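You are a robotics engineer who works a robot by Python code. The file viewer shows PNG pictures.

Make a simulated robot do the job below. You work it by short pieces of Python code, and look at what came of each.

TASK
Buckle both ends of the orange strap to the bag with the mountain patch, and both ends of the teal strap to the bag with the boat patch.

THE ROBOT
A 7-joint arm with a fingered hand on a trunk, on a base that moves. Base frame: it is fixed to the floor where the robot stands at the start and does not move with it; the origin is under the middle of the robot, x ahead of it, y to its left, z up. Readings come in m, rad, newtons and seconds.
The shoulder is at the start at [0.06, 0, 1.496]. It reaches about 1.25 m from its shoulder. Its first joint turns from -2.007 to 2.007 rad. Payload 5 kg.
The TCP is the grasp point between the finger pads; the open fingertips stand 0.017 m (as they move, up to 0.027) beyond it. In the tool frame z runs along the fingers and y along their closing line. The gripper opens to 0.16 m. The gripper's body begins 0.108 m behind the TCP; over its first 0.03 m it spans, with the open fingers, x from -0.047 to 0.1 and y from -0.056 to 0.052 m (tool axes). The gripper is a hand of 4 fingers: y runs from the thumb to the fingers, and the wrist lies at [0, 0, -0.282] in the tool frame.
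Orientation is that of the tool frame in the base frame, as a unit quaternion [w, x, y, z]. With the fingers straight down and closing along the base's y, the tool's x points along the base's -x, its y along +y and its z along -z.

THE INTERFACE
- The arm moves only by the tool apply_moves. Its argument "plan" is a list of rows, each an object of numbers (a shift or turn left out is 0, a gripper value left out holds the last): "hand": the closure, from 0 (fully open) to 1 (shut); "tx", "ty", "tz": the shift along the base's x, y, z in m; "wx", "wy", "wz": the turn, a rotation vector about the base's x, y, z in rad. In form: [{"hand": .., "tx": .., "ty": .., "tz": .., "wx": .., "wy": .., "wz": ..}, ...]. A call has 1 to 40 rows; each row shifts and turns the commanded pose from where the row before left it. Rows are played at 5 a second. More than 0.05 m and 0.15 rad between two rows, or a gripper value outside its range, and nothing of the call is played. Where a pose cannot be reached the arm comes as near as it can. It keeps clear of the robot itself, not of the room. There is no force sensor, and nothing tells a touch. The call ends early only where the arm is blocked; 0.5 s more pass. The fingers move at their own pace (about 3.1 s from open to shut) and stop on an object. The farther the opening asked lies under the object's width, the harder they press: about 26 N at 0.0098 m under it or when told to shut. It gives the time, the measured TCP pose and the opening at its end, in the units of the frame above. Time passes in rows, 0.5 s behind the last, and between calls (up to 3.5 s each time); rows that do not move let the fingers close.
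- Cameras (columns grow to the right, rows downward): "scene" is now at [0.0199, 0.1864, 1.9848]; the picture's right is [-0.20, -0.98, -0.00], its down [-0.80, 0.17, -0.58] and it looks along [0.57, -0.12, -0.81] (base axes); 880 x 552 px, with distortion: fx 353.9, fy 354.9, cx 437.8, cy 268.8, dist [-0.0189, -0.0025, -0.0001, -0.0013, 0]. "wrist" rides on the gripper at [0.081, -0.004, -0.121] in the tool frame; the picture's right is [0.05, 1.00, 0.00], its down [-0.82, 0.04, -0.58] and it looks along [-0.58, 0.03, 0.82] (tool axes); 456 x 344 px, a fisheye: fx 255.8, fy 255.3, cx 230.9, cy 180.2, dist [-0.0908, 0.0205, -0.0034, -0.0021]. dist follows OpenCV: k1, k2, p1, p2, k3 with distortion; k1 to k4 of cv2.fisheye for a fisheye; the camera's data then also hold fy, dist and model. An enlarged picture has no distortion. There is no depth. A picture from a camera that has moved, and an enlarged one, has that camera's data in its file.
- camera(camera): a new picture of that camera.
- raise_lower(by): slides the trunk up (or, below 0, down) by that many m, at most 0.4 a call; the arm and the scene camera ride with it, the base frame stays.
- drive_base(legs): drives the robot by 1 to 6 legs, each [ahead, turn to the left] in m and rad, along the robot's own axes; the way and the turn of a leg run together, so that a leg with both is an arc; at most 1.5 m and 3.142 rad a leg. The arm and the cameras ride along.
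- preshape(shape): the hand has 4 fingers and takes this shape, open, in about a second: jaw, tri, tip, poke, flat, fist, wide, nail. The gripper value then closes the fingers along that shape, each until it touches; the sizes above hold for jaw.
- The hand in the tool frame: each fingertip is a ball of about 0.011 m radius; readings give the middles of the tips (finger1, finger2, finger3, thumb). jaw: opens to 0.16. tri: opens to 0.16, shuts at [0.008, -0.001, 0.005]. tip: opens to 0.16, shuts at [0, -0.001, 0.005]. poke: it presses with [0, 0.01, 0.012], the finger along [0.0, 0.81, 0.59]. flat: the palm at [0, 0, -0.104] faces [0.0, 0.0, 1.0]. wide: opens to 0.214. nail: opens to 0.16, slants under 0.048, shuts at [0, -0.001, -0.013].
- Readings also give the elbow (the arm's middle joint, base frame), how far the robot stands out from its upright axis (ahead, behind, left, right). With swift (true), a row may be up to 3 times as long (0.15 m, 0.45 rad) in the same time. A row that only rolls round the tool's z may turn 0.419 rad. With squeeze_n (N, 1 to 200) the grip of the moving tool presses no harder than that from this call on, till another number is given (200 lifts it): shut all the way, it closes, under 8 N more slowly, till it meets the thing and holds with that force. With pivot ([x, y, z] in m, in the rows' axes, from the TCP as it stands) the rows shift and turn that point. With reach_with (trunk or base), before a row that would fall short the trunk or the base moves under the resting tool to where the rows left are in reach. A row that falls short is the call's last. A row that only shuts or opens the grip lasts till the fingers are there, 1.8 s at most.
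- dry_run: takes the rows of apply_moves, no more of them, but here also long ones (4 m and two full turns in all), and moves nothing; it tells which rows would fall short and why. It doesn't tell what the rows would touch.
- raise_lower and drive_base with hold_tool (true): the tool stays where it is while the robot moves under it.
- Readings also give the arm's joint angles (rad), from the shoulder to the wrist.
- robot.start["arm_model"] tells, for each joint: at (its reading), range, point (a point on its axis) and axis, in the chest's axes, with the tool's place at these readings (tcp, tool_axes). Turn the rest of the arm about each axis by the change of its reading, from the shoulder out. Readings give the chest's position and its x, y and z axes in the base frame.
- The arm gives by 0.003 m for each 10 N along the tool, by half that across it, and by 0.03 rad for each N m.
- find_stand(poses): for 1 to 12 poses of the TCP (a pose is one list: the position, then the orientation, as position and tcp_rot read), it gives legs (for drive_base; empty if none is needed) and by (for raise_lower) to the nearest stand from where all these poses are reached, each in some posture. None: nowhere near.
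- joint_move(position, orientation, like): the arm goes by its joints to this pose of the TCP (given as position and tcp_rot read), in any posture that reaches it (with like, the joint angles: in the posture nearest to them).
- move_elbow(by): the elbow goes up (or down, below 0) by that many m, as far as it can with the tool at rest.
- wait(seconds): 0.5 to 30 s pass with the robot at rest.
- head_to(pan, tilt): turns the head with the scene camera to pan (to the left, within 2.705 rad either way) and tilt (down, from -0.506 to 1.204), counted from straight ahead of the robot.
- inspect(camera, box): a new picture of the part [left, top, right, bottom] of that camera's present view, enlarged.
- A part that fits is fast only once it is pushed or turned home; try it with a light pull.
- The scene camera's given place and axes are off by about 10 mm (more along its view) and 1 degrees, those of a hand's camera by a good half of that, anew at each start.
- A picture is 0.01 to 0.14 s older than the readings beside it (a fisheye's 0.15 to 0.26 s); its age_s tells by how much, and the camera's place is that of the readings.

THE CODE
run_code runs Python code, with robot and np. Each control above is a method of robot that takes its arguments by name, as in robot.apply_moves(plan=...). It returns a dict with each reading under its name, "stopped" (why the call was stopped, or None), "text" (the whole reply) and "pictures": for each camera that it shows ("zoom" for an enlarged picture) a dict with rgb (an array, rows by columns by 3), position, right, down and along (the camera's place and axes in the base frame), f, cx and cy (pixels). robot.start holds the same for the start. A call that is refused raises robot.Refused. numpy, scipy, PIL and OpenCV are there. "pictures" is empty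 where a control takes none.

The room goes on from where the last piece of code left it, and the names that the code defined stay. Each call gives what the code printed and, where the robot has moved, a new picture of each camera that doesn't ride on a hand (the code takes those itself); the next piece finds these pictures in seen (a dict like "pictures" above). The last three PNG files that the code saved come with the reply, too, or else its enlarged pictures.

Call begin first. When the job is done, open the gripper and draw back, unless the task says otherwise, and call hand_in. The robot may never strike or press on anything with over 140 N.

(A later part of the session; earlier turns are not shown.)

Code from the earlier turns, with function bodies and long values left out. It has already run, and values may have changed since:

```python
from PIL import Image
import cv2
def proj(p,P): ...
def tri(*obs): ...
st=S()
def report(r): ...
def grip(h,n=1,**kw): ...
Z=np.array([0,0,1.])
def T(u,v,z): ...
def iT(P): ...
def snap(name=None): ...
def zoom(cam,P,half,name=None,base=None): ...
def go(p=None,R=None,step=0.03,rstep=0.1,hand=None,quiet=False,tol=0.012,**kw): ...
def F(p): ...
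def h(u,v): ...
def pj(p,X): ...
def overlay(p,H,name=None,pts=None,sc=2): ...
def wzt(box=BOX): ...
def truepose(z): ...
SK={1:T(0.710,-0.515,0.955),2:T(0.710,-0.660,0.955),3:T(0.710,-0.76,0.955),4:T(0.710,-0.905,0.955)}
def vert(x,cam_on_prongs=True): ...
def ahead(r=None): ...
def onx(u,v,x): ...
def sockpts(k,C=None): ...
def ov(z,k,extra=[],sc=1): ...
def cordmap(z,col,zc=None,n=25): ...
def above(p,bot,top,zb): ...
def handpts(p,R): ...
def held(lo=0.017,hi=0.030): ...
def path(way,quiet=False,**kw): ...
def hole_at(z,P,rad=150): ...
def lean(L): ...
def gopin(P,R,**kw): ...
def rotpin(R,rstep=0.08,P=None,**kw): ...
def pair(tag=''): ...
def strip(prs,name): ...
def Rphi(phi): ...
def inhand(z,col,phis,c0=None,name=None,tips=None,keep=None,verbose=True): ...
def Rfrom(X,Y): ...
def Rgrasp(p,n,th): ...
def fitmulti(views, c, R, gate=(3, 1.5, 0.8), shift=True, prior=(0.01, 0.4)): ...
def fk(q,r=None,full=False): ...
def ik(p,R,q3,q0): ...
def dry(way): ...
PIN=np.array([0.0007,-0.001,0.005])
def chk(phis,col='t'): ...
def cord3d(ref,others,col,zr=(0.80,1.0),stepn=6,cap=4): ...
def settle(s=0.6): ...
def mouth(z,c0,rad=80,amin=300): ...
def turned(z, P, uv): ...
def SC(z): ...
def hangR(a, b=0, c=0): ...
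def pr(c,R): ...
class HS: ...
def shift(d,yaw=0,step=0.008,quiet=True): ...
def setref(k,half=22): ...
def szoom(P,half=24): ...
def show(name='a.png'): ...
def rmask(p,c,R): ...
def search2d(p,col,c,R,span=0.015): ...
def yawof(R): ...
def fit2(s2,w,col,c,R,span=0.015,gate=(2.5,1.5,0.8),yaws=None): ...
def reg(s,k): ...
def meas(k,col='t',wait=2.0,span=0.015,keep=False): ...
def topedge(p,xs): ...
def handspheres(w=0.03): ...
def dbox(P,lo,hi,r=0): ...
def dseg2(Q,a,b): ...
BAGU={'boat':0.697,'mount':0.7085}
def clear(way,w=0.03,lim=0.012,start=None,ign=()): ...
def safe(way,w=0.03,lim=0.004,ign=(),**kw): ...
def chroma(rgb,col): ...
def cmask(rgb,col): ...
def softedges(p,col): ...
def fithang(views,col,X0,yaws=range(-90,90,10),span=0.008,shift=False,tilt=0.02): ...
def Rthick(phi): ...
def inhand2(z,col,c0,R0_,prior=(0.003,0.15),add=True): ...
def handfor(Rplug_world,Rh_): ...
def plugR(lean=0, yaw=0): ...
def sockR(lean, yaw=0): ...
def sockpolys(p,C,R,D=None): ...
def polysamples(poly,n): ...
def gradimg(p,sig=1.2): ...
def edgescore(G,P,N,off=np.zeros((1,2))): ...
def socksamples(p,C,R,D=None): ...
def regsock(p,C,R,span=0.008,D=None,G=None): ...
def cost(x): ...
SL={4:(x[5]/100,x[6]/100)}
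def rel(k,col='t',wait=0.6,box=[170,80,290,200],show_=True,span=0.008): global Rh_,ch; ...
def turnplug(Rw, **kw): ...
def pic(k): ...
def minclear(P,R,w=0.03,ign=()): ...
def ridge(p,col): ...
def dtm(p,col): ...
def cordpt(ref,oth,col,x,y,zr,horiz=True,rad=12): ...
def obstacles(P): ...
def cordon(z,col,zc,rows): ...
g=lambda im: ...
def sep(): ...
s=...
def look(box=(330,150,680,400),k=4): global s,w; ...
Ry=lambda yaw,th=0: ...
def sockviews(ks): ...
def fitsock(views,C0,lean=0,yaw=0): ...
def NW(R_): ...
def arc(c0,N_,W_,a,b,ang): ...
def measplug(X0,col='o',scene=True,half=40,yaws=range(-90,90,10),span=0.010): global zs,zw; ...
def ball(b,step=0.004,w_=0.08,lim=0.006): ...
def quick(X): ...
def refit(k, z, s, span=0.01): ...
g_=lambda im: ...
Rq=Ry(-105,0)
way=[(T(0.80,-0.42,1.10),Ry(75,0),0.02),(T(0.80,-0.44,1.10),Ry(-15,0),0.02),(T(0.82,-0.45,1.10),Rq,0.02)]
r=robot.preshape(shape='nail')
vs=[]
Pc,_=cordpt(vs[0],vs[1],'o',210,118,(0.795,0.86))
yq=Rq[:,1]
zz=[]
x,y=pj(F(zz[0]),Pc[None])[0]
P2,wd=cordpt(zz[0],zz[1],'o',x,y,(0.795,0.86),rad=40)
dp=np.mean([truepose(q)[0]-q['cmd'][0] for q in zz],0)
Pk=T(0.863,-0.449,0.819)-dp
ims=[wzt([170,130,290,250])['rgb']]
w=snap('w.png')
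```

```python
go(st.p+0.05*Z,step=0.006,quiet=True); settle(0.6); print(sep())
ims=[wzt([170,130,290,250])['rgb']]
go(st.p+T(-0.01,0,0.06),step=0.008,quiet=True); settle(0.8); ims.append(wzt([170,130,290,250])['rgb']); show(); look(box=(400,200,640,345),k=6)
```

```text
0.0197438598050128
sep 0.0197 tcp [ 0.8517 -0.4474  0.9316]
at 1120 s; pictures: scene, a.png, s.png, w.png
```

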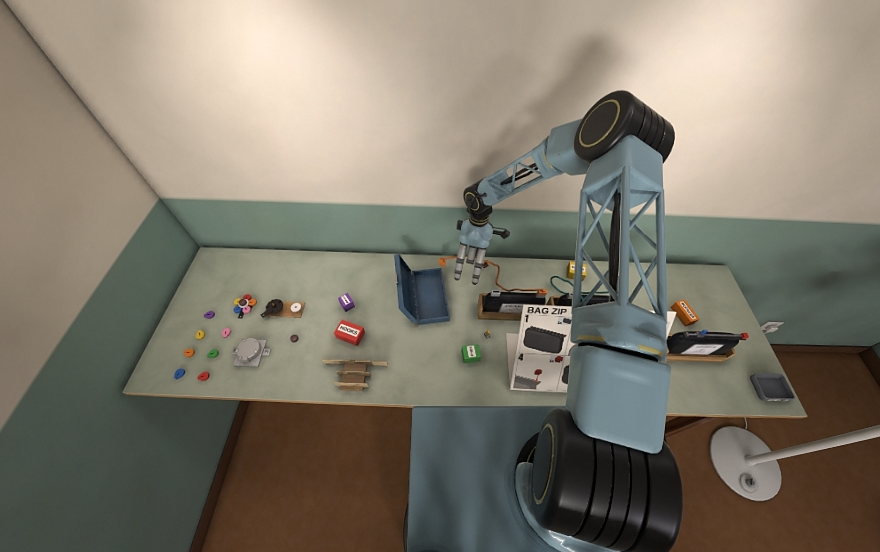

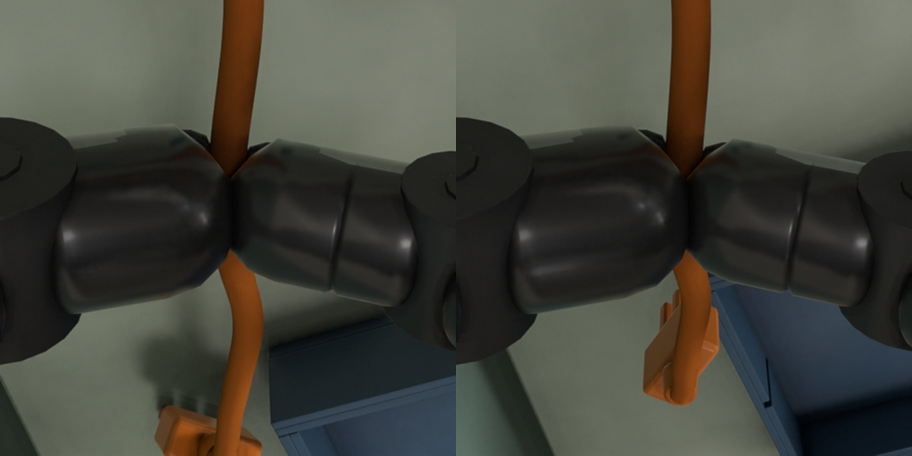

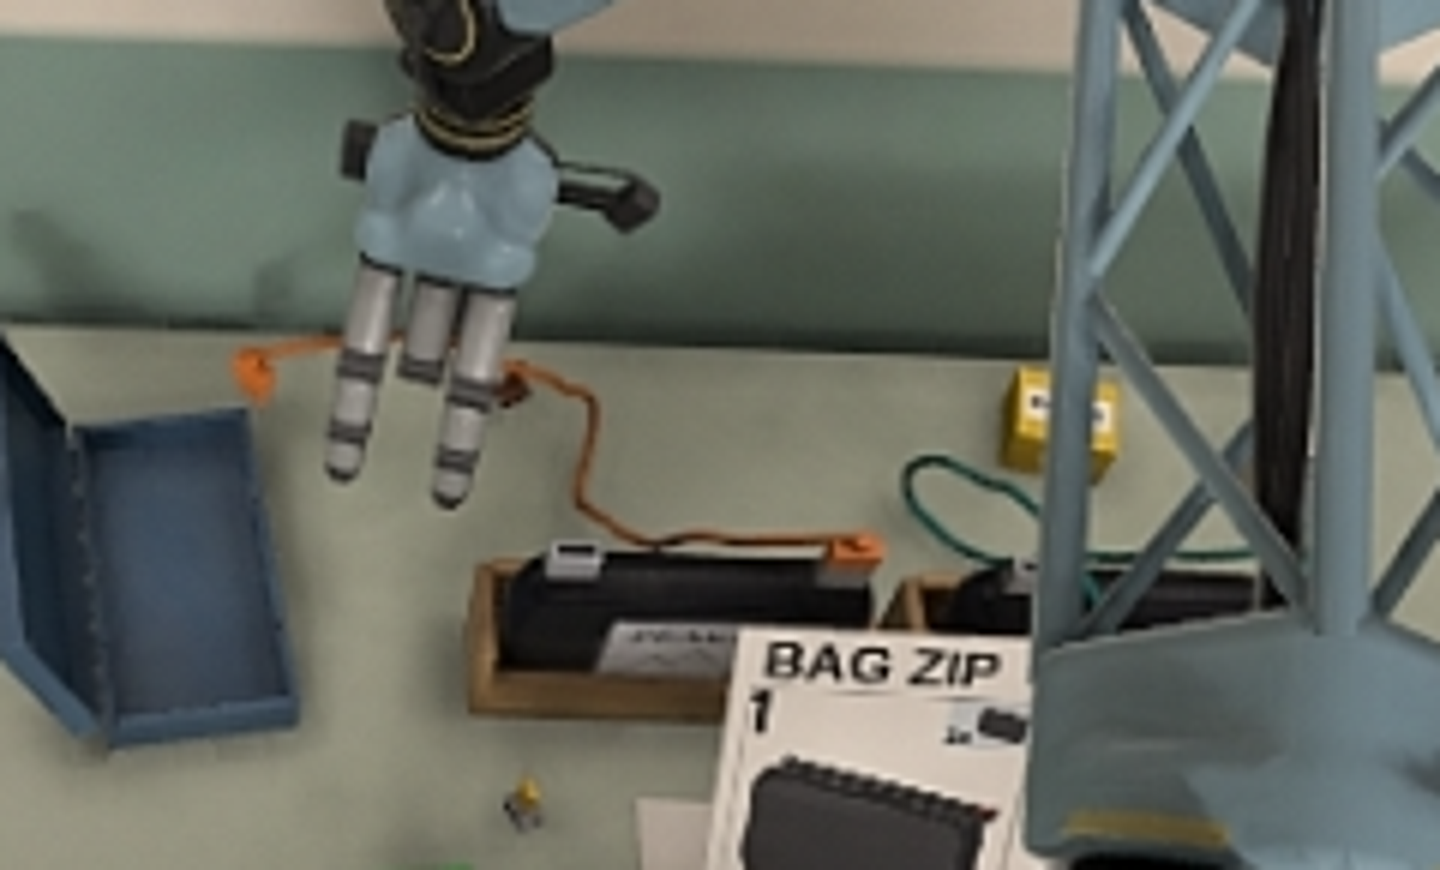

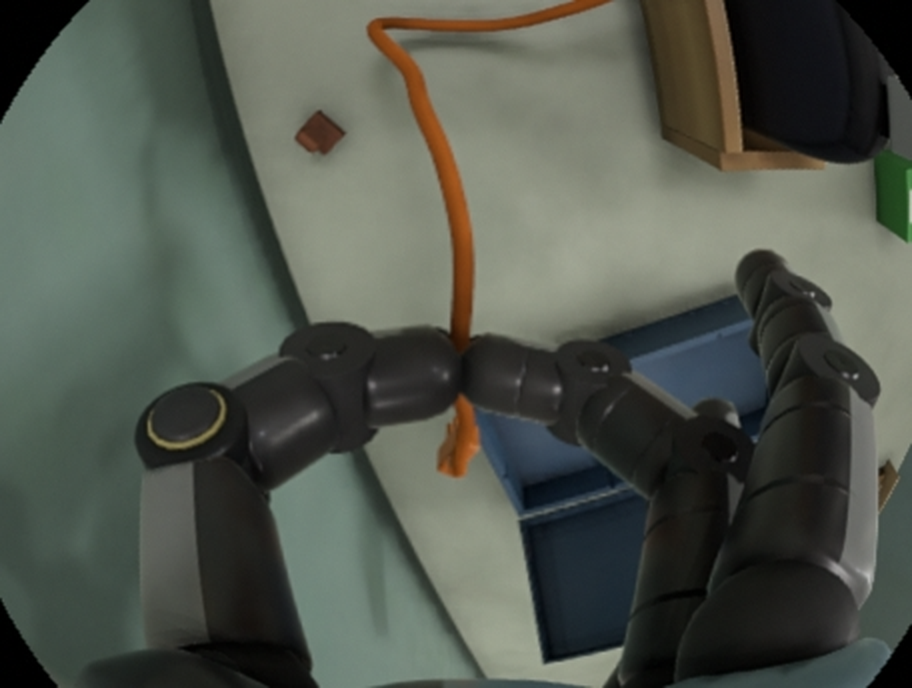

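```python
way=[(T(0.83,-0.46,1.03),Rq),(T(0.80,-0.49,1.07),Ry(-65,5)),(T(0.76,-0.53,1.075),Ry(-25,10))]
r=dry(way); m=clear([(p+R@PIN,R) for p,R in way],w=0.0,lim=0.05)
if 'every row is in reach' in r['text'] and m>0.012:
    for p,R in way: go(p,R,step=0.012,rstep=0.05,quiet=True)
    settle(1.0); look(box=(400,200,640,345),k=6)
```

```text
3 every row is in reach
fingertips at the last pose, as now bent (base frame): [[0.87, -0.45, 1.064], [0.862, -0.36, 1.084], [0.812, -0.439, 1.075], [0.866, -0.341, 1.085]]
  clearance mm: {'wall': (47, 'thumbK'), 'mount': (37, 'idle1'), 'S1': (40, 'idle1')}
sep 0.0197 tcp [ 0.76  -0.53   1.075]
at 1130 s; pictures: scene, s.png, w.png
```

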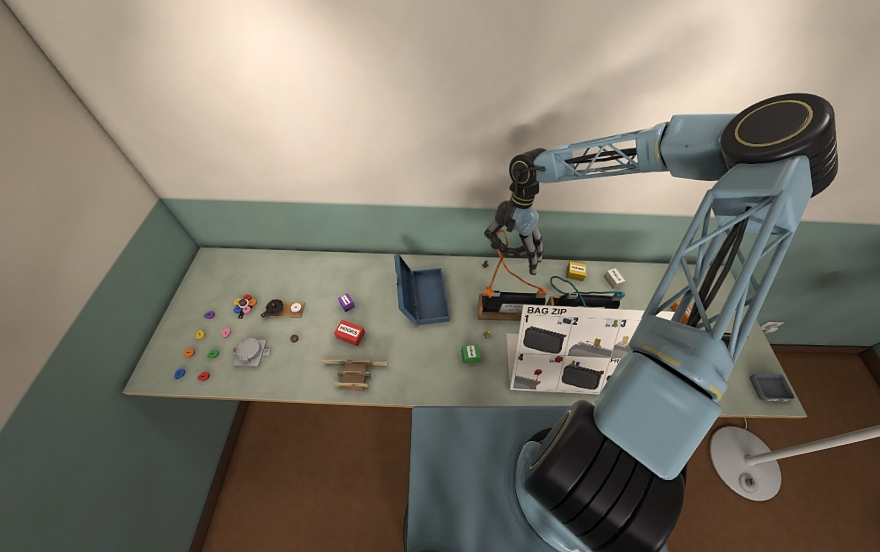

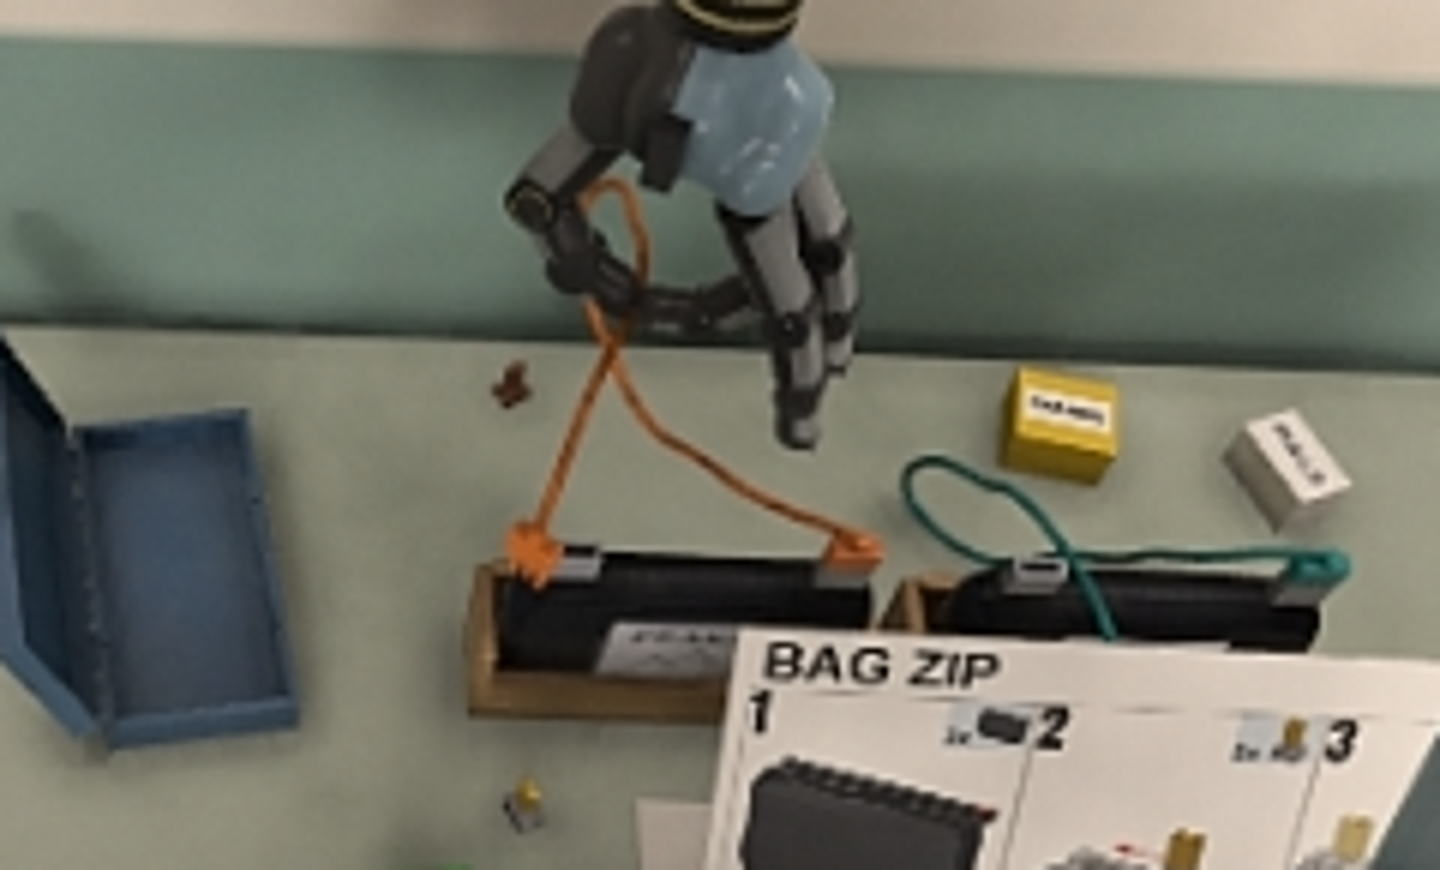

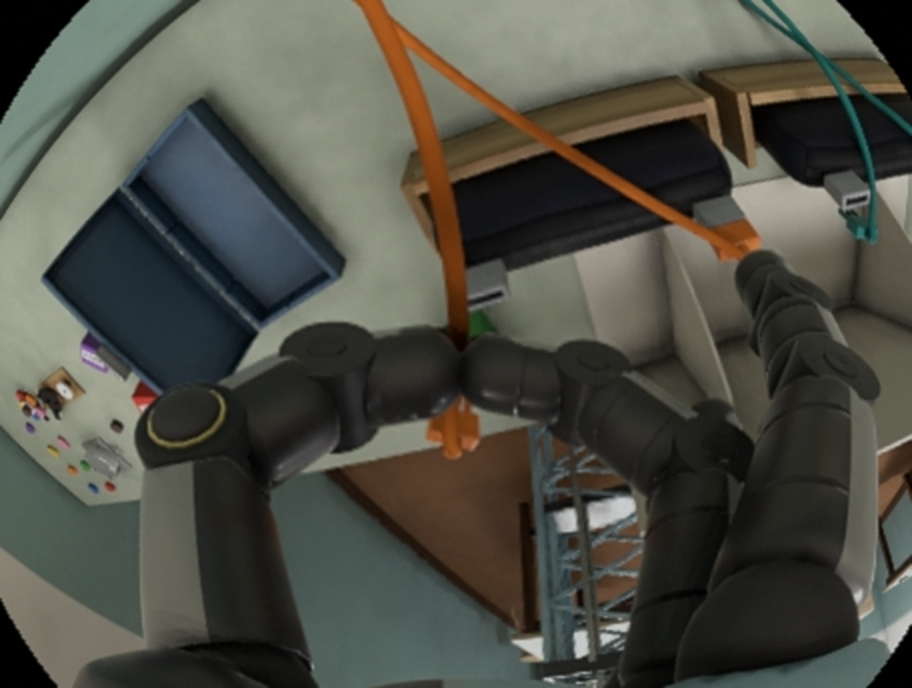

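```python
BAGU['mount']=0.703; SK[1]=T(0.7035,-0.515,0.9555); SL[1]=SL[2]
for yaw in (0,10,20,30):
    for z_ in (0.962,0.972):
        print(yaw,z_,(lambda b:(round(b[0]*1000),b[1],b[2]))(minclear(T(0.738,-0.548,z_)+Ry(yaw,15)@PIN,Ry(yaw,15),w=0.016)))
way=[(T(0.738,-0.54,1.06),Ry(5,12)),(T(0.736,-0.546,1.0),Ry(15,15))]
r=dry(way); m=clear([(p+R@PIN,R) for p,R in way],w=0.0,lim=0.03)
if 'every row is in reach' in r['text'] and m>0.01:
    for p,R in way: go(p,R,step=0.01,rstep=0.05,quiet=True)
    settle(1.0); look(box=(420,220,600,345),k=7)
```

```text
0 0.962 (-10, 'P2', 'idle3')
0 0.972 (-10, 'P2', 'idle3')
10 0.962 (2, 'P2', 'idle3')
10 0.972 (2, 'P2', 'idle3')
20 0.962 (7, 'mount', 'thumbnail')
20 0.972 (12, 'S1', 'thumbtip')
30 0.962 (5, 'mount', 'thumbnail')
30 0.972 (9, 'S1', 'thumbtip')
2 every row is in reach
fingertips at the last pose, as now bent (base frame): [[0.911, -0.444, 0.987], [0.849, -0.379, 1.009], [0.86, -0.471, 1.002], [0.84, -0.361, 1.01]]
  clearance mm: {'S1': (30, 'thumbnail'), 'P2': (15, 'idle3')}
sep 0.0197 tcp [ 0.736 -0.546  1.   ]
at 1136 s; pictures: scene, s.png, w.png
```

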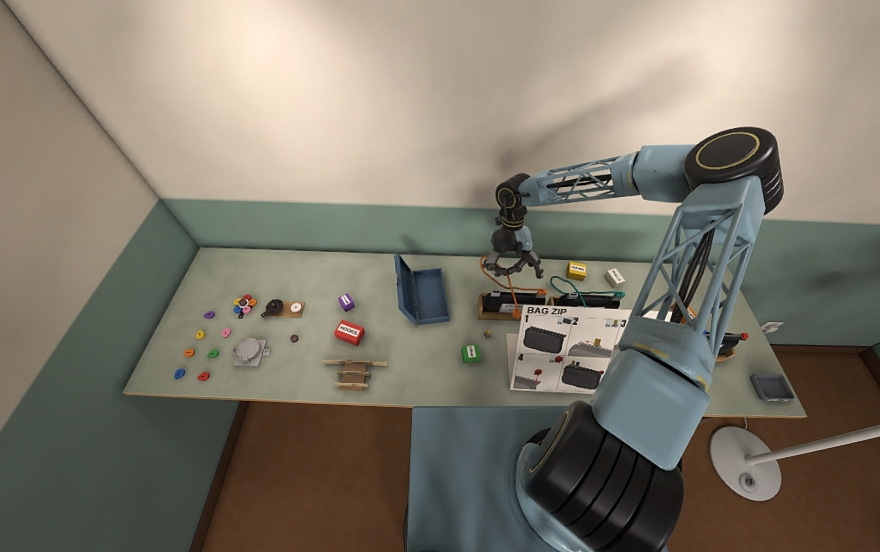

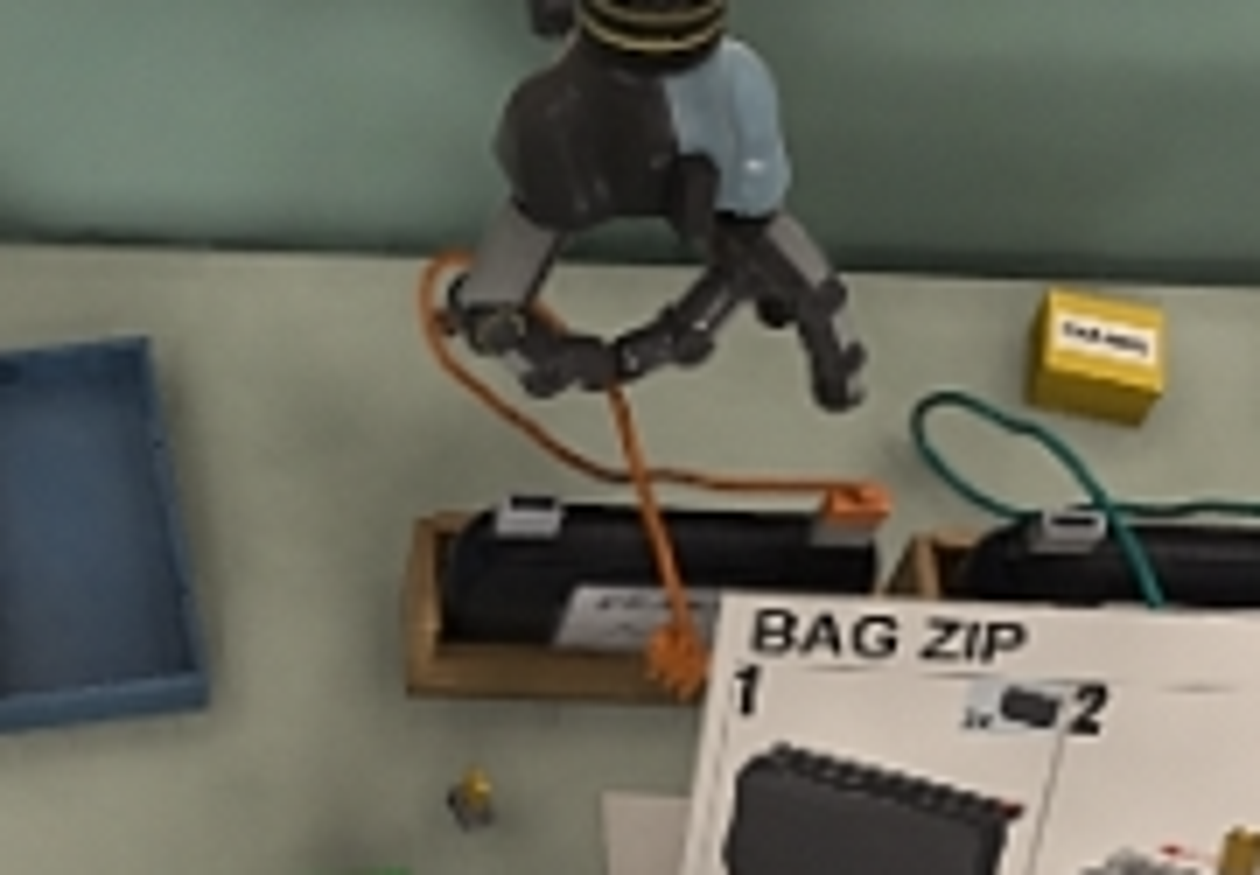

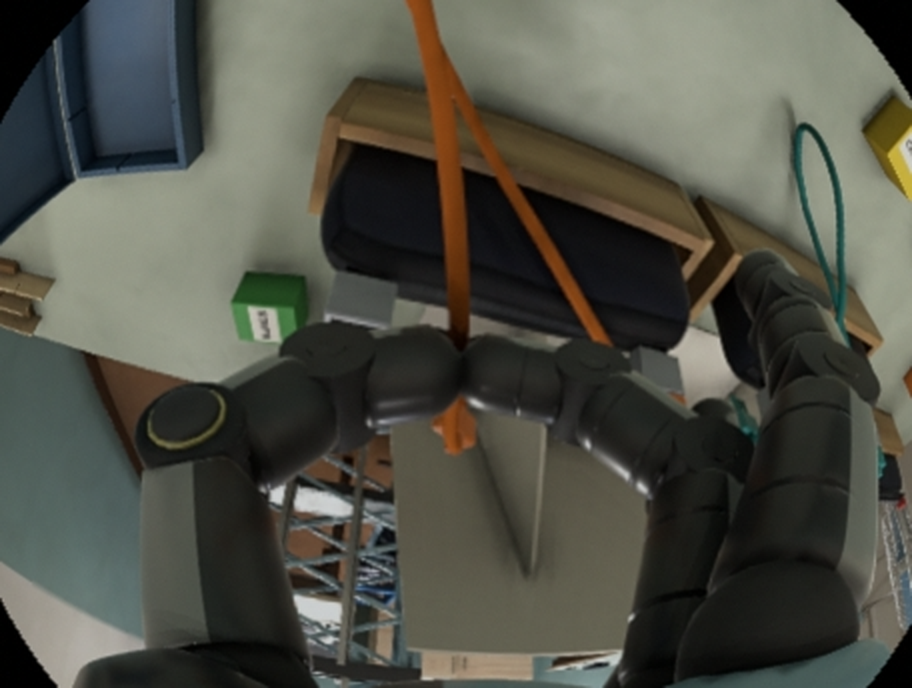

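```python
way=[(T(0.736,-0.546,0.985),Ry(20,15)),(T(0.734,-0.547,0.964),Ry(20,15))]
m=clear([(p+R@(PIN-np.array([0,0,0.012])),R) for p,R in way],w=0.016,lim=0.03)
if m>0.006:
    for p,R in way: go(p,R,step=0.006,rstep=0.04,quiet=True)
    settle(1.0); look(box=(420,220,600,345),k=7)
A,e=tri((F(w),*h(455,430)),(s,420+680/7,220+690/7)); print(iT(A),e)
```

```text
clearance mm: {'mount': (18, 'thumbnail'), 'S1': (13, 'thumbnail'), 'S2': (25, 'idle3'), 'P2': (15, 'idle3')}
sep 0.0197 tcp [ 0.734 -0.547  0.964]
[ 0.63   -0.5856  0.913 ] [0.0026, 0.0026]
at 1139 s; pictures: scene, s.png, w.png
```

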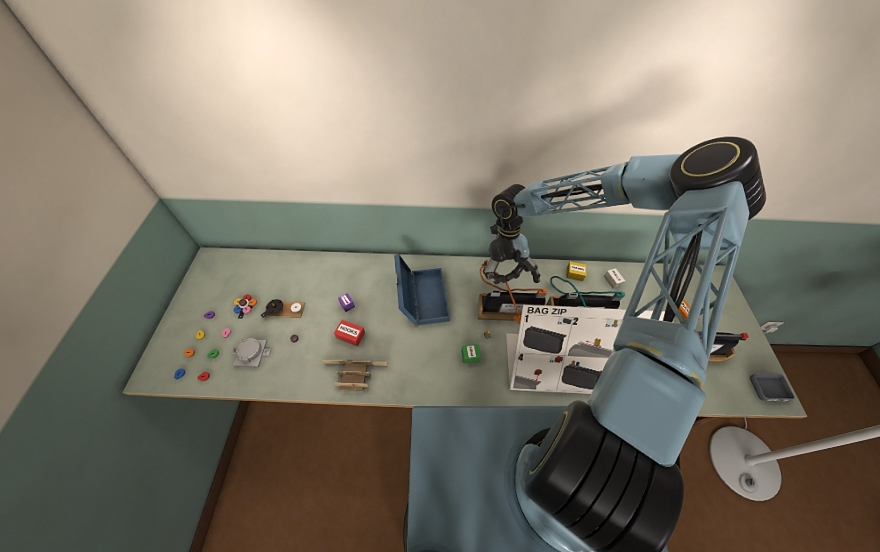

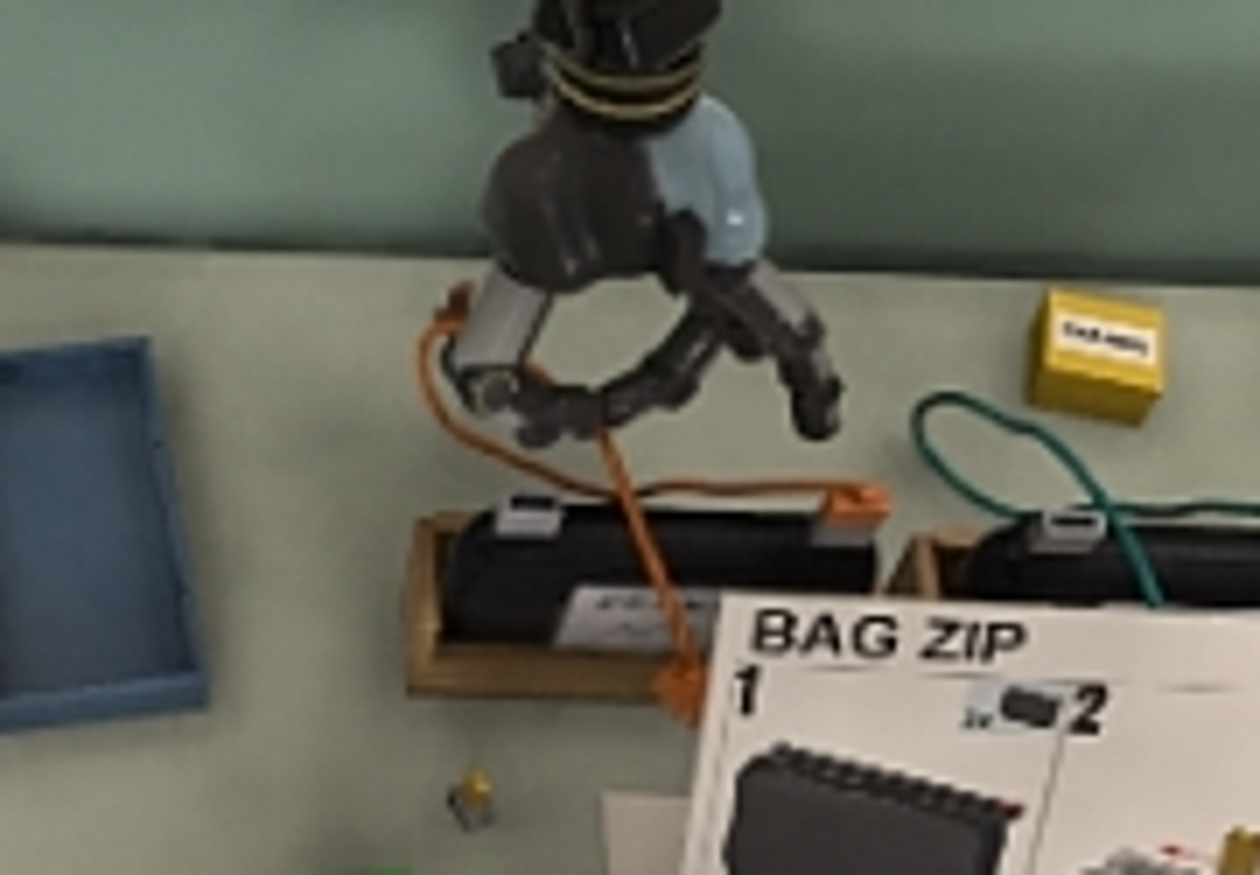

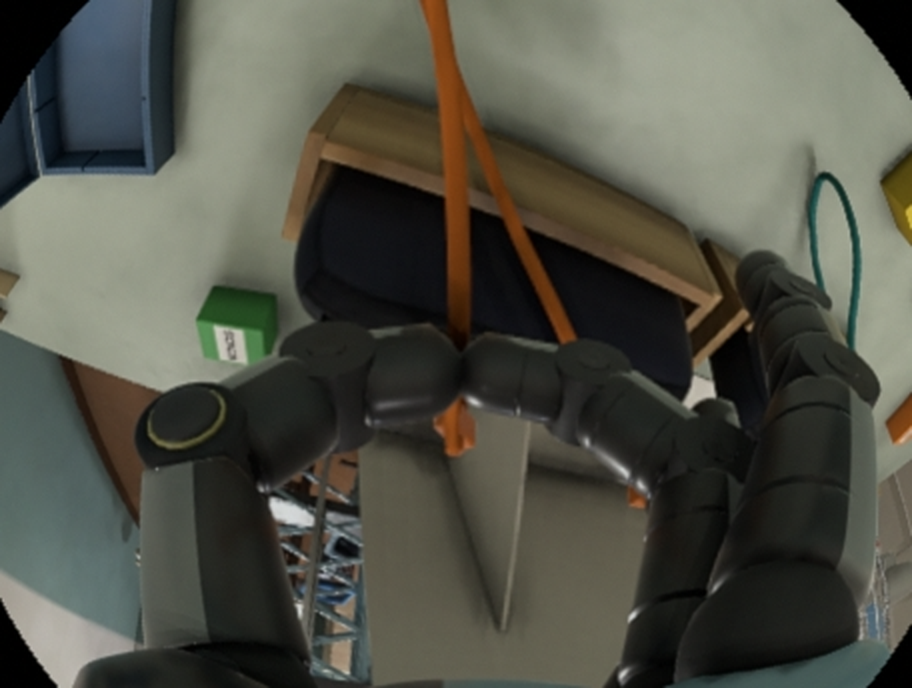

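```python
grip(0.965,3); settle(0.5); look(box=(420,220,600,345),k=7); a=np.array(Image.open('s.png'))
grip(0.89,4); settle(1.5); look(box=(420,220,600,345),k=7); Image.fromarray(np.vstack([a[150:800],np.array(Image.open('s.png'))[150:800]])).save('s.png')
```

```text
grip 0.965 w 0.0061 tips [[0.0297, 0.1246, -0.0151], [0.0004, 0.013, -0.0116], [-0.0296, 0.1245, -0.0149], [-0.0002, -0.0152, -0.0143]] None
sep 0.0283 tcp [ 0.734 -0.547  0.964]
grip 0.89 w 0.0161 tips [[0.0297, 0.1246, -0.0151], [0.0, 0.0186, -0.0118], [-0.0296, 0.1245, -0.0149], [0.0001, -0.0214, -0.014]] None
sep 0.0401 tcp [ 0.734 -0.547  0.964]
at 1144 s; pictures: scene, w.png, s.png
```

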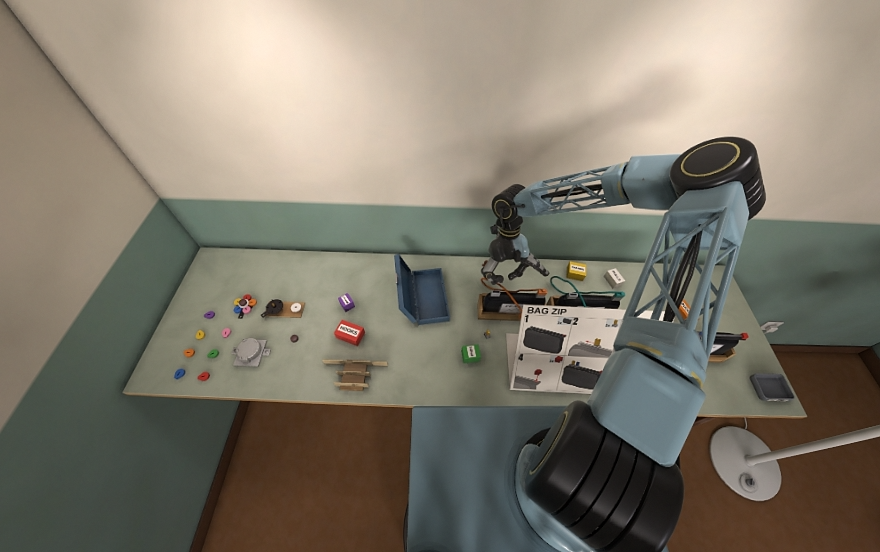

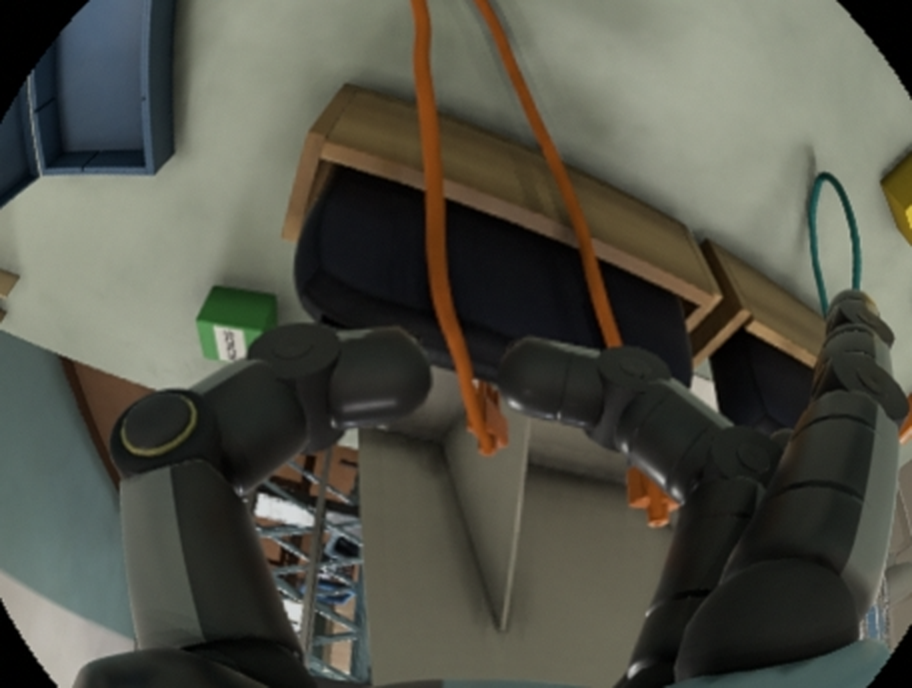

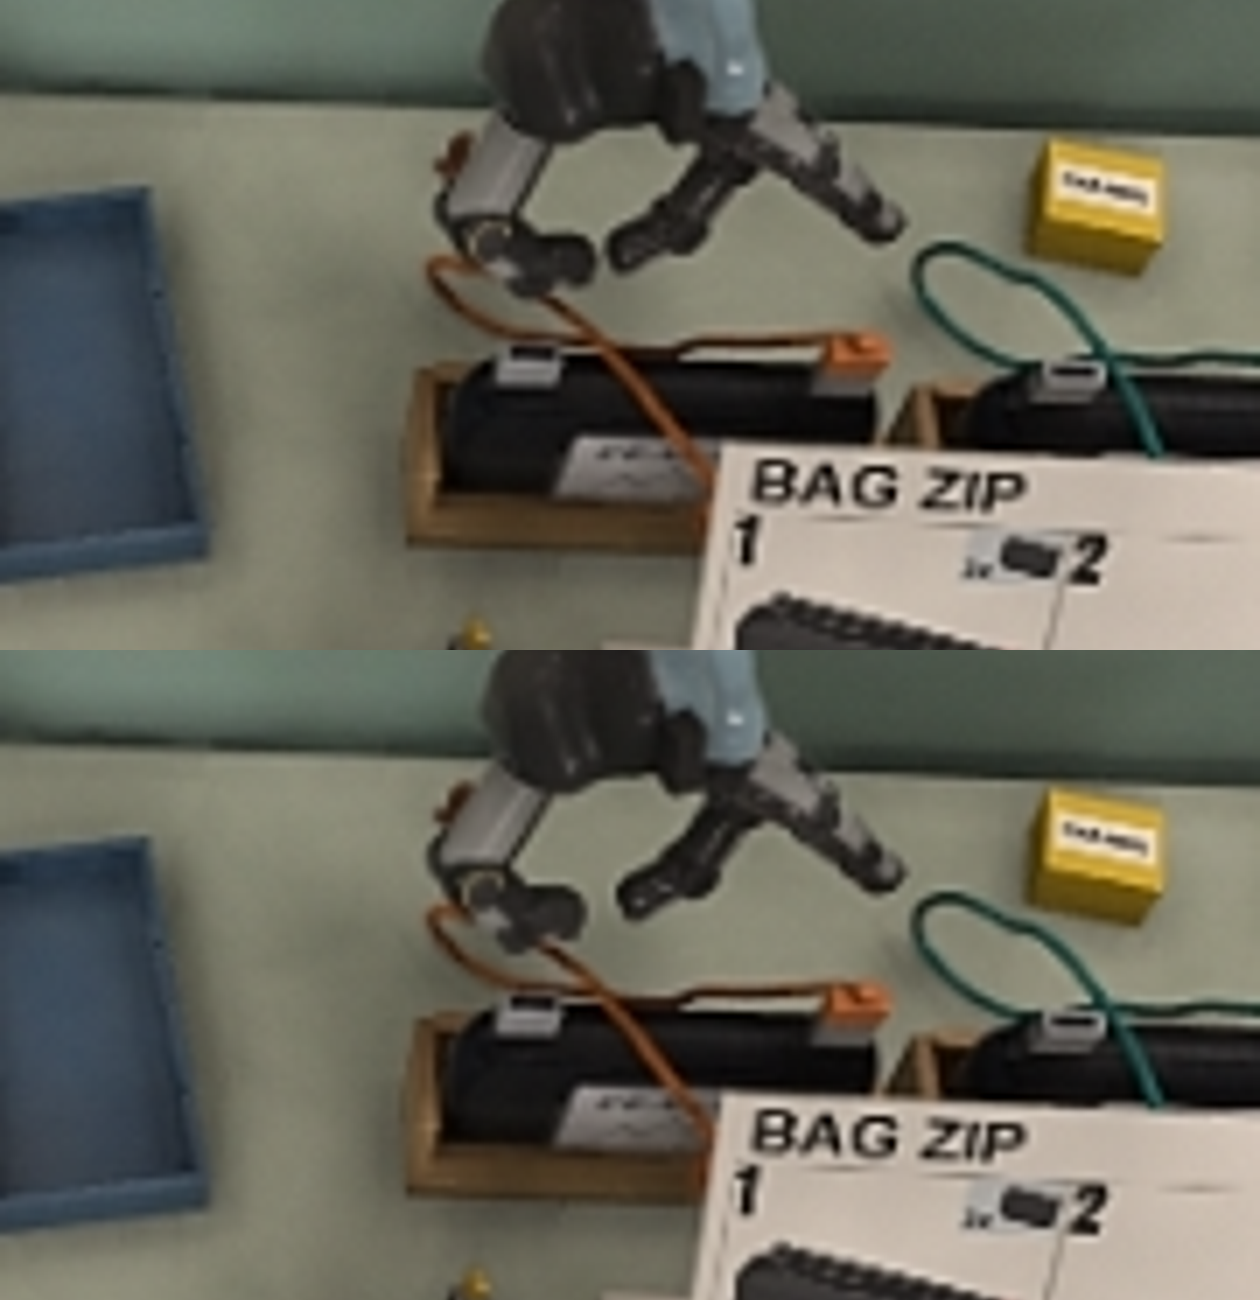

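```python
go(st.p+0.03*Z,step=0.008,quiet=True); go(T(0.745,-0.55,1.08),Ry(10,5),step=0.02,quiet=True)
r=robot.preshape(shape='tip'); st.last=r; grip(0.6,3,squeeze_n=10)
vs=[]; ws=[]
for P in (T(0.70,-0.57,1.04),T(0.70,-0.625,1.04)):
    safe([(P,Ry(0,5),0.015)],w=0.065,lim=0.008); settle(0.8); ws.append(snap()); vs.append(zoom('wrist',T(0.645,-0.605,0.91),34))
Image.fromarray(np.hstack([cv2.resize(v['rgb'],(912,688),interpolation=cv2.INTER_CUBIC) for v in ws])).save('w.png')
c1,R1,ov_=fithang([F(v) for v in vs],'o',T(0.645,-0.605,0.91),span=0.02); ims=ov_; show()
```

```text
grip 0.6 w 0.0642 tips [[0.0297, 0.1246, -0.0151], [0.0004, 0.0427, 0.0059], [-0.0299, 0.1194, -0.0102], [-0.0004, -0.0445, 0.0038]] None
  clearance mm: {}
  clearance mm: {}
sc 389 centre [ 0.6406 -0.6042  0.9186] yaw -38.2 dir -0.028 -0.014 sh [-0.  0.]
at 1155 s; pictures: scene, w.png, a.png
```

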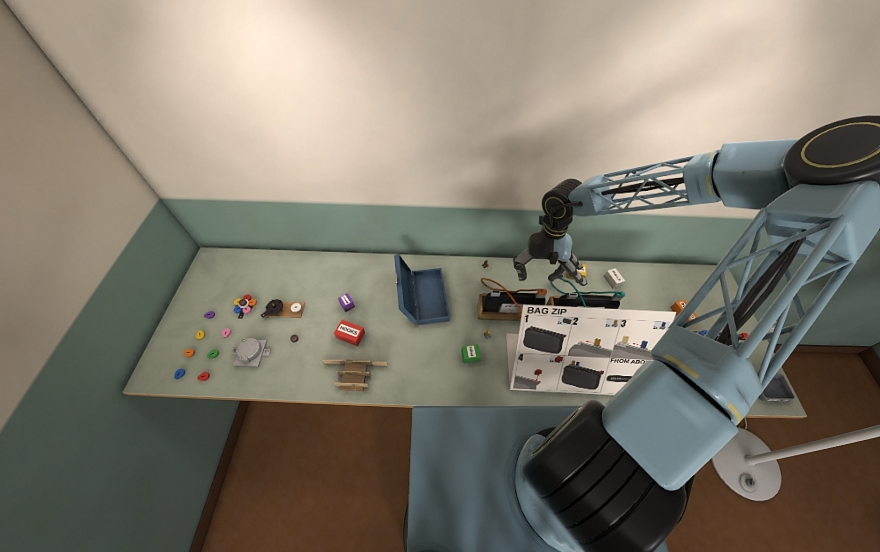

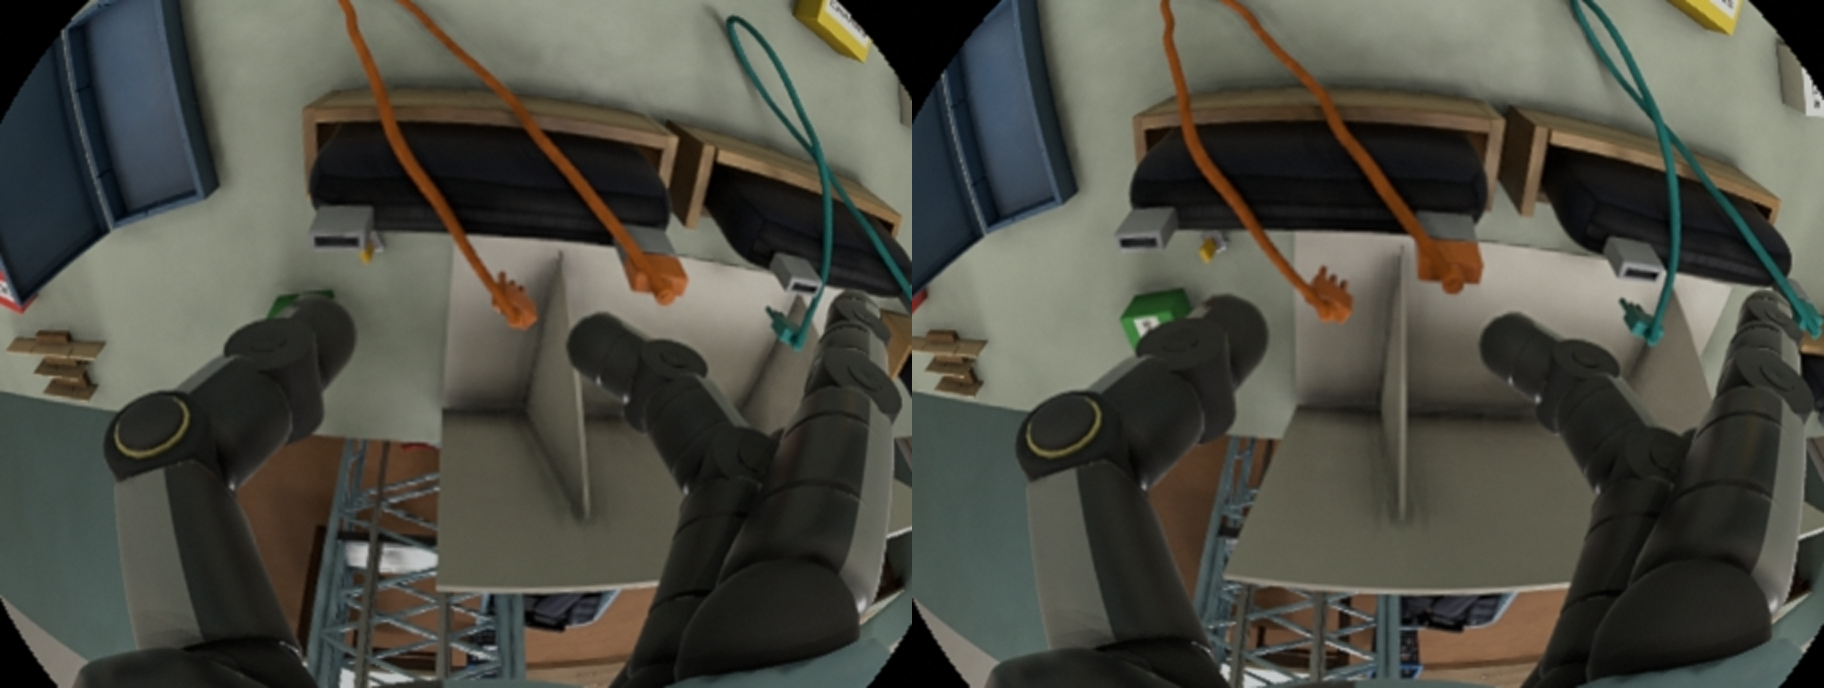

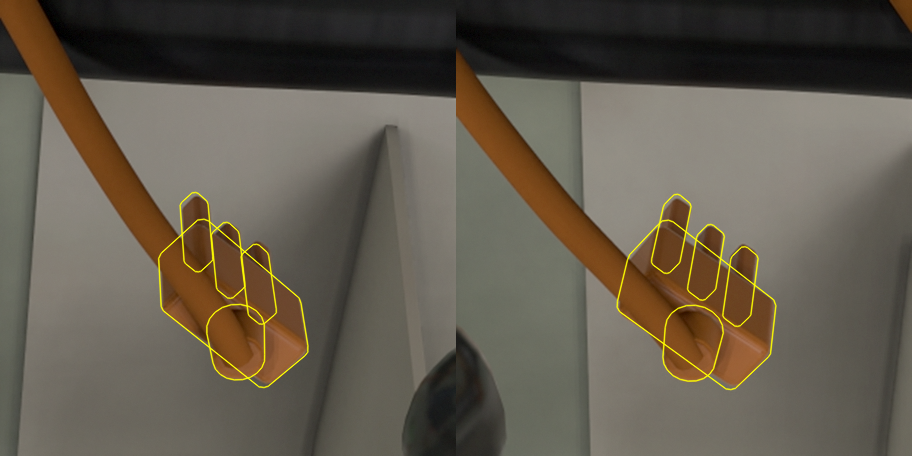

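```python
for a,b in (((560,253),(490,247)),((586,518),(490,518)),((438,587),(313,578))):
    X,e=tri((F(ws[0]),*h(*a)),(F(ws[1]),*h(*b))); print(iT(X),e)
cA=c1.copy(); N_,W_=NW(R1)
for yaw in (-20,-15,-10,-5,0,5):
    print(yaw,[(th,)+(lambda b:(round(b[0]*1000),b[1][:6],b[2]))(minclear(cA+0.0025*Z,Ry(yaw,th),w=0.04)) for th in (0,8,15,22)])
```

```text
[ 0.6239 -0.6484  0.8184] [0.0, 0.0]
[ 0.5656 -0.6486  1.0076] [0.0001, 0.0001]
[ 0.5972 -0.5694  1.065 ] [0.0005, 0.0005]
-20 [(0, -4, 'card', 'palm'), (8, 11, 'card', 'palm'), (15, 9, 'mount', 'thumb'), (22, 6, 'P2', 'idle1')]
-15 [(0, -2, 'card', 'palm'), (8, 14, 'card', 'palm'), (15, 10, 'P2', 'idle1'), (22, -1, 'P2', 'idle1')]
-10 [(0, 0, 'card', 'palm'), (8, 16, 'P2', 'idle1'), (15, 6, 'P2', 'idle1'), (22, -5, 'P2', 'idle1')]
-5 [(0, 2, 'card', 'palm'), (8, 9, 'P2', 'idle1'), (15, 1, 'P2', 'idle1'), (22, -7, 'P2', 'idle1')]
0 [(0, 4, 'card', 'palm'), (8, 3, 'P2', 'idle1'), (15, -6, 'P2', 'idle1'), (22, -11, 'P2', 'idle1')]
5 [(0, 2, 'card', 'palm'), (8, -3, 'P2', 'idle1'), (15, -13, 'P2', 'idle1'), (22, -16, 'P2', 'idle1')]
at 1155 s; pictures: none, as the robot has not moved
```

```python
def fit1(z,col,X0,yaws=range(-90,90,10),span=0.010):
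    c,R,ov_=fithang([F(z)],col,X0,yaws=yaws,span=span); return c,R,ov_[0]
for v in vs: fit1(v,'o',cA,yaws=range(-60,-10,10))
Rh=Ry(-12,9); grip(0.7,3); FT=np.array(st.last['fingertips'][1])
cA=T(0.635,-0.604,0.909); b0=arc(cA,N_,W_,0.0175,-0.014,10); p0=b0-Rh@FT
way=[(T(0.68,-0.60,1.04),Rh,0.015),(p0+Rh@PIN+T(0.004,0,0.085),Rh,0.01),(p0+Rh@PIN+0.045*Z,Rh,0.008)]
r=dry([(P-R@PIN,R) for P,R,_ in way]); assert 'every row' in r['text']
safe(way,w=0.05,lim=0.006); settle(0.8); ims=[]
zw=zoom('wrist',cA,40); c1,R1,o=fit1(zw,'o',cA); ims.append(o); dp=truepose(zw)[0]-st.p; print(iT(dp))
c2,R2,ov_=fithang([F(zw),F(vs[0]),F(vs[1])],'o',c1,yaws=[-45,-38,-30],shift=True); show(); w=snap('w.png')
```

```text
sc 271 centre [ 0.6354 -0.6056  0.911 ] yaw -36.4 dir -0.006 -0.012 sh []
sc 275 centre [ 0.635  -0.6036  0.9105] yaw -36.4 dir -0.007 -0.011 sh []
grip 0.7 w 0.0483 tips [[0.0297, 0.1246, -0.0151], [-0.0002, 0.0341, 0.0054], [-0.0305, 0.1253, -0.0151], [-0.0002, -0.0367, 0.0035]] None
3 every row is in reach
fingertips at the last pose, as now bent (base frame): [[0.804, -0.561, 0.967], [0.77, -0.47, 0.951], [0.744, -0.561, 0.976], [0.769, -0.399, 0.953]]
  clearance mm: {}
sc 363 centre [ 0.6354 -0.6041  0.9091] yaw -36.4 dir -0.005 -0.012 sh []
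[ 0.0027 -0.0017 -0.0031]
sc 907 centre [ 0.6355 -0.6041  0.9092] yaw -36.3 dir -0.005 -0.013 sh [ 1.6  1.2 -0.6  1.1]
at 1162 s; pictures: scene, a.png, w.png
```

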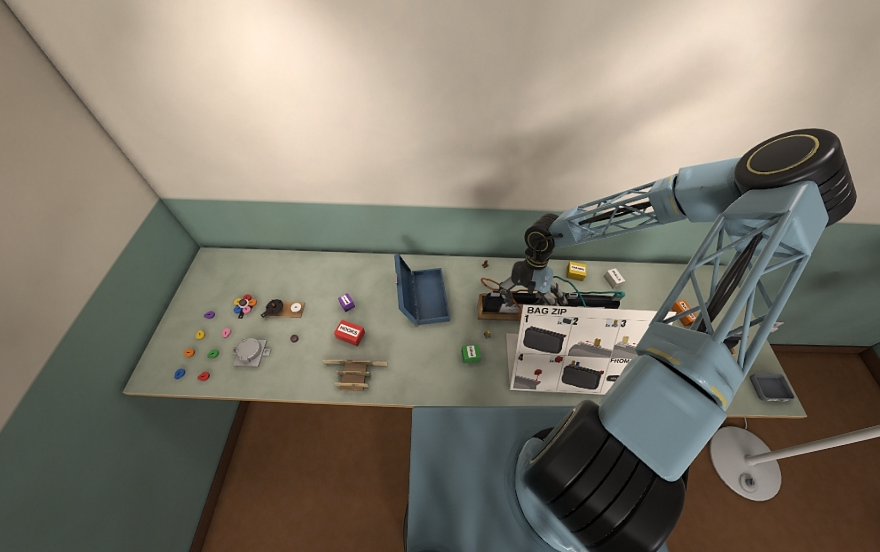

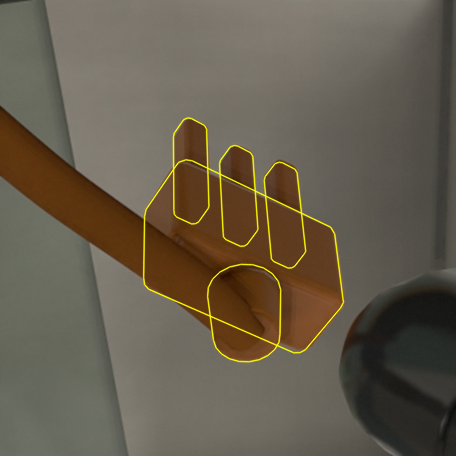

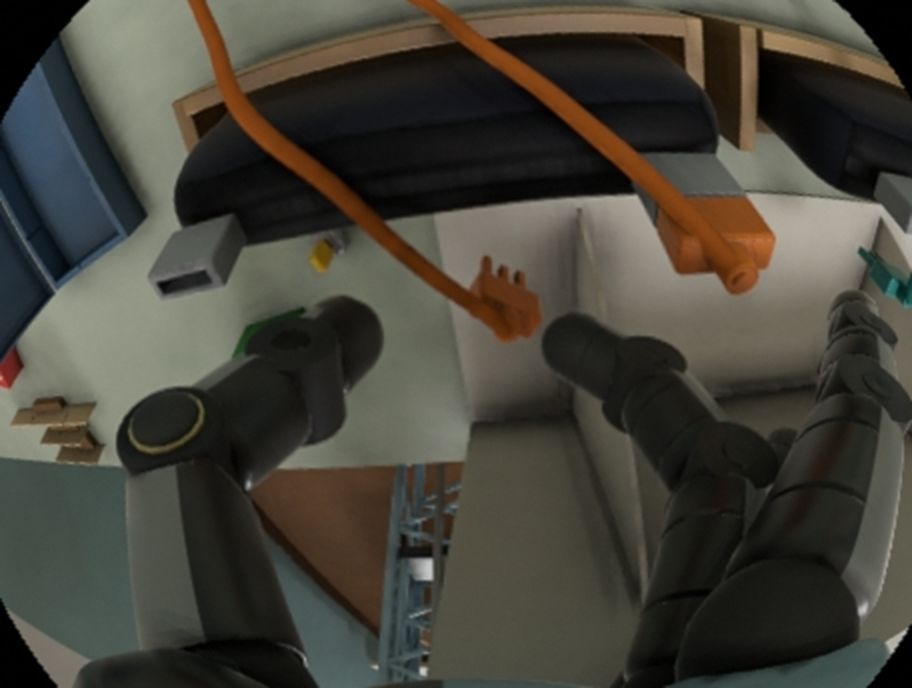

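```python
N_,W_=NW(R2); cN=c2+0.002*Z
yh=Rh[:,1]*[1,1,0]; yh/=np.linalg.norm(yh); xh=np.cross(yh,-Z)
pts=[arc(cN,N_,W_,0.0175,-0.014,10),arc(cN,N_,W_,0.016,-0.011,-15),arc(cN,N_,W_,0.016,-0.011,-32),cN+yh*0.0155]
for th in (9,12):
    R_=Ry(-12,th); print(th,[(lambda b:(round(b[0]*1000),b[1][:6],b[2]))(minclear(b-R_@FT+R_@PIN,R_,w=0.05)) for b in pts],minclear(cN,R_,w=0.02))
```

```text
9 [(1, 'mount', 'thumb'), (8, 'P2', 'idle1'), (12, 'strutL', 'idle3'), (9, 'strutL', 'idle3')] (np.float64(0.015325229884725698), 'card', 'palm')
12 [(-4, 'P2', 'idle1'), (3, 'P2', 'idle1'), (8, 'P2', 'idle1'), (7, 'P2', 'idle1')] (np.float64(0.012148329909117498), 'P2', 'idle1')
at 1162 s; pictures: none, as the robot has not moved
```

```python
pts=[arc(cN,N_,W_,0.017,-0.014,0),arc(cN,N_,W_,0.016,-0.011,-15),arc(cN,N_,W_,0.016,-0.011,-32)]
out=[]
for w_ in (0.035,0.042,0.05):
  for yaw in (-18,-15,-12,-9,-6):
    for th in (3,5,7,9):
        R_=Ry(yaw,th); ft=np.array([0,0.011+w_/2,0.0055]); m=min([minclear(b-R_@ft+R_@PIN,R_,w=w_) for b in pts]); out.append((round(m[0]*1000,1),w_,yaw,th,m[1],m[2]))
for o in sorted(out,reverse=True)[:8]: print(o)
```

```text
(np.float64(8.4), 0.05, -9, 5, 'card', 'palm')
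(np.float64(8.2), 0.035, -12, 7, 'mount', 'thumb')
(np.float64(7.8), 0.042, -9, 5, 'card', 'palm')
(np.float64(7.7), 0.042, -12, 5, 'mount', 'thumb')
(np.float64(7.6), 0.042, -6, 5, 'card', 'palm')
(np.float64(7.3), 0.035, -12, 5, 'card', 'palm')
(np.float64(7.2), 0.035, -6, 5, 'card', 'palm')
(np.float64(7.2), 0.035, -9, 5, 'card', 'palm')
at 1162 s; pictures: none, as the robot has not moved
```

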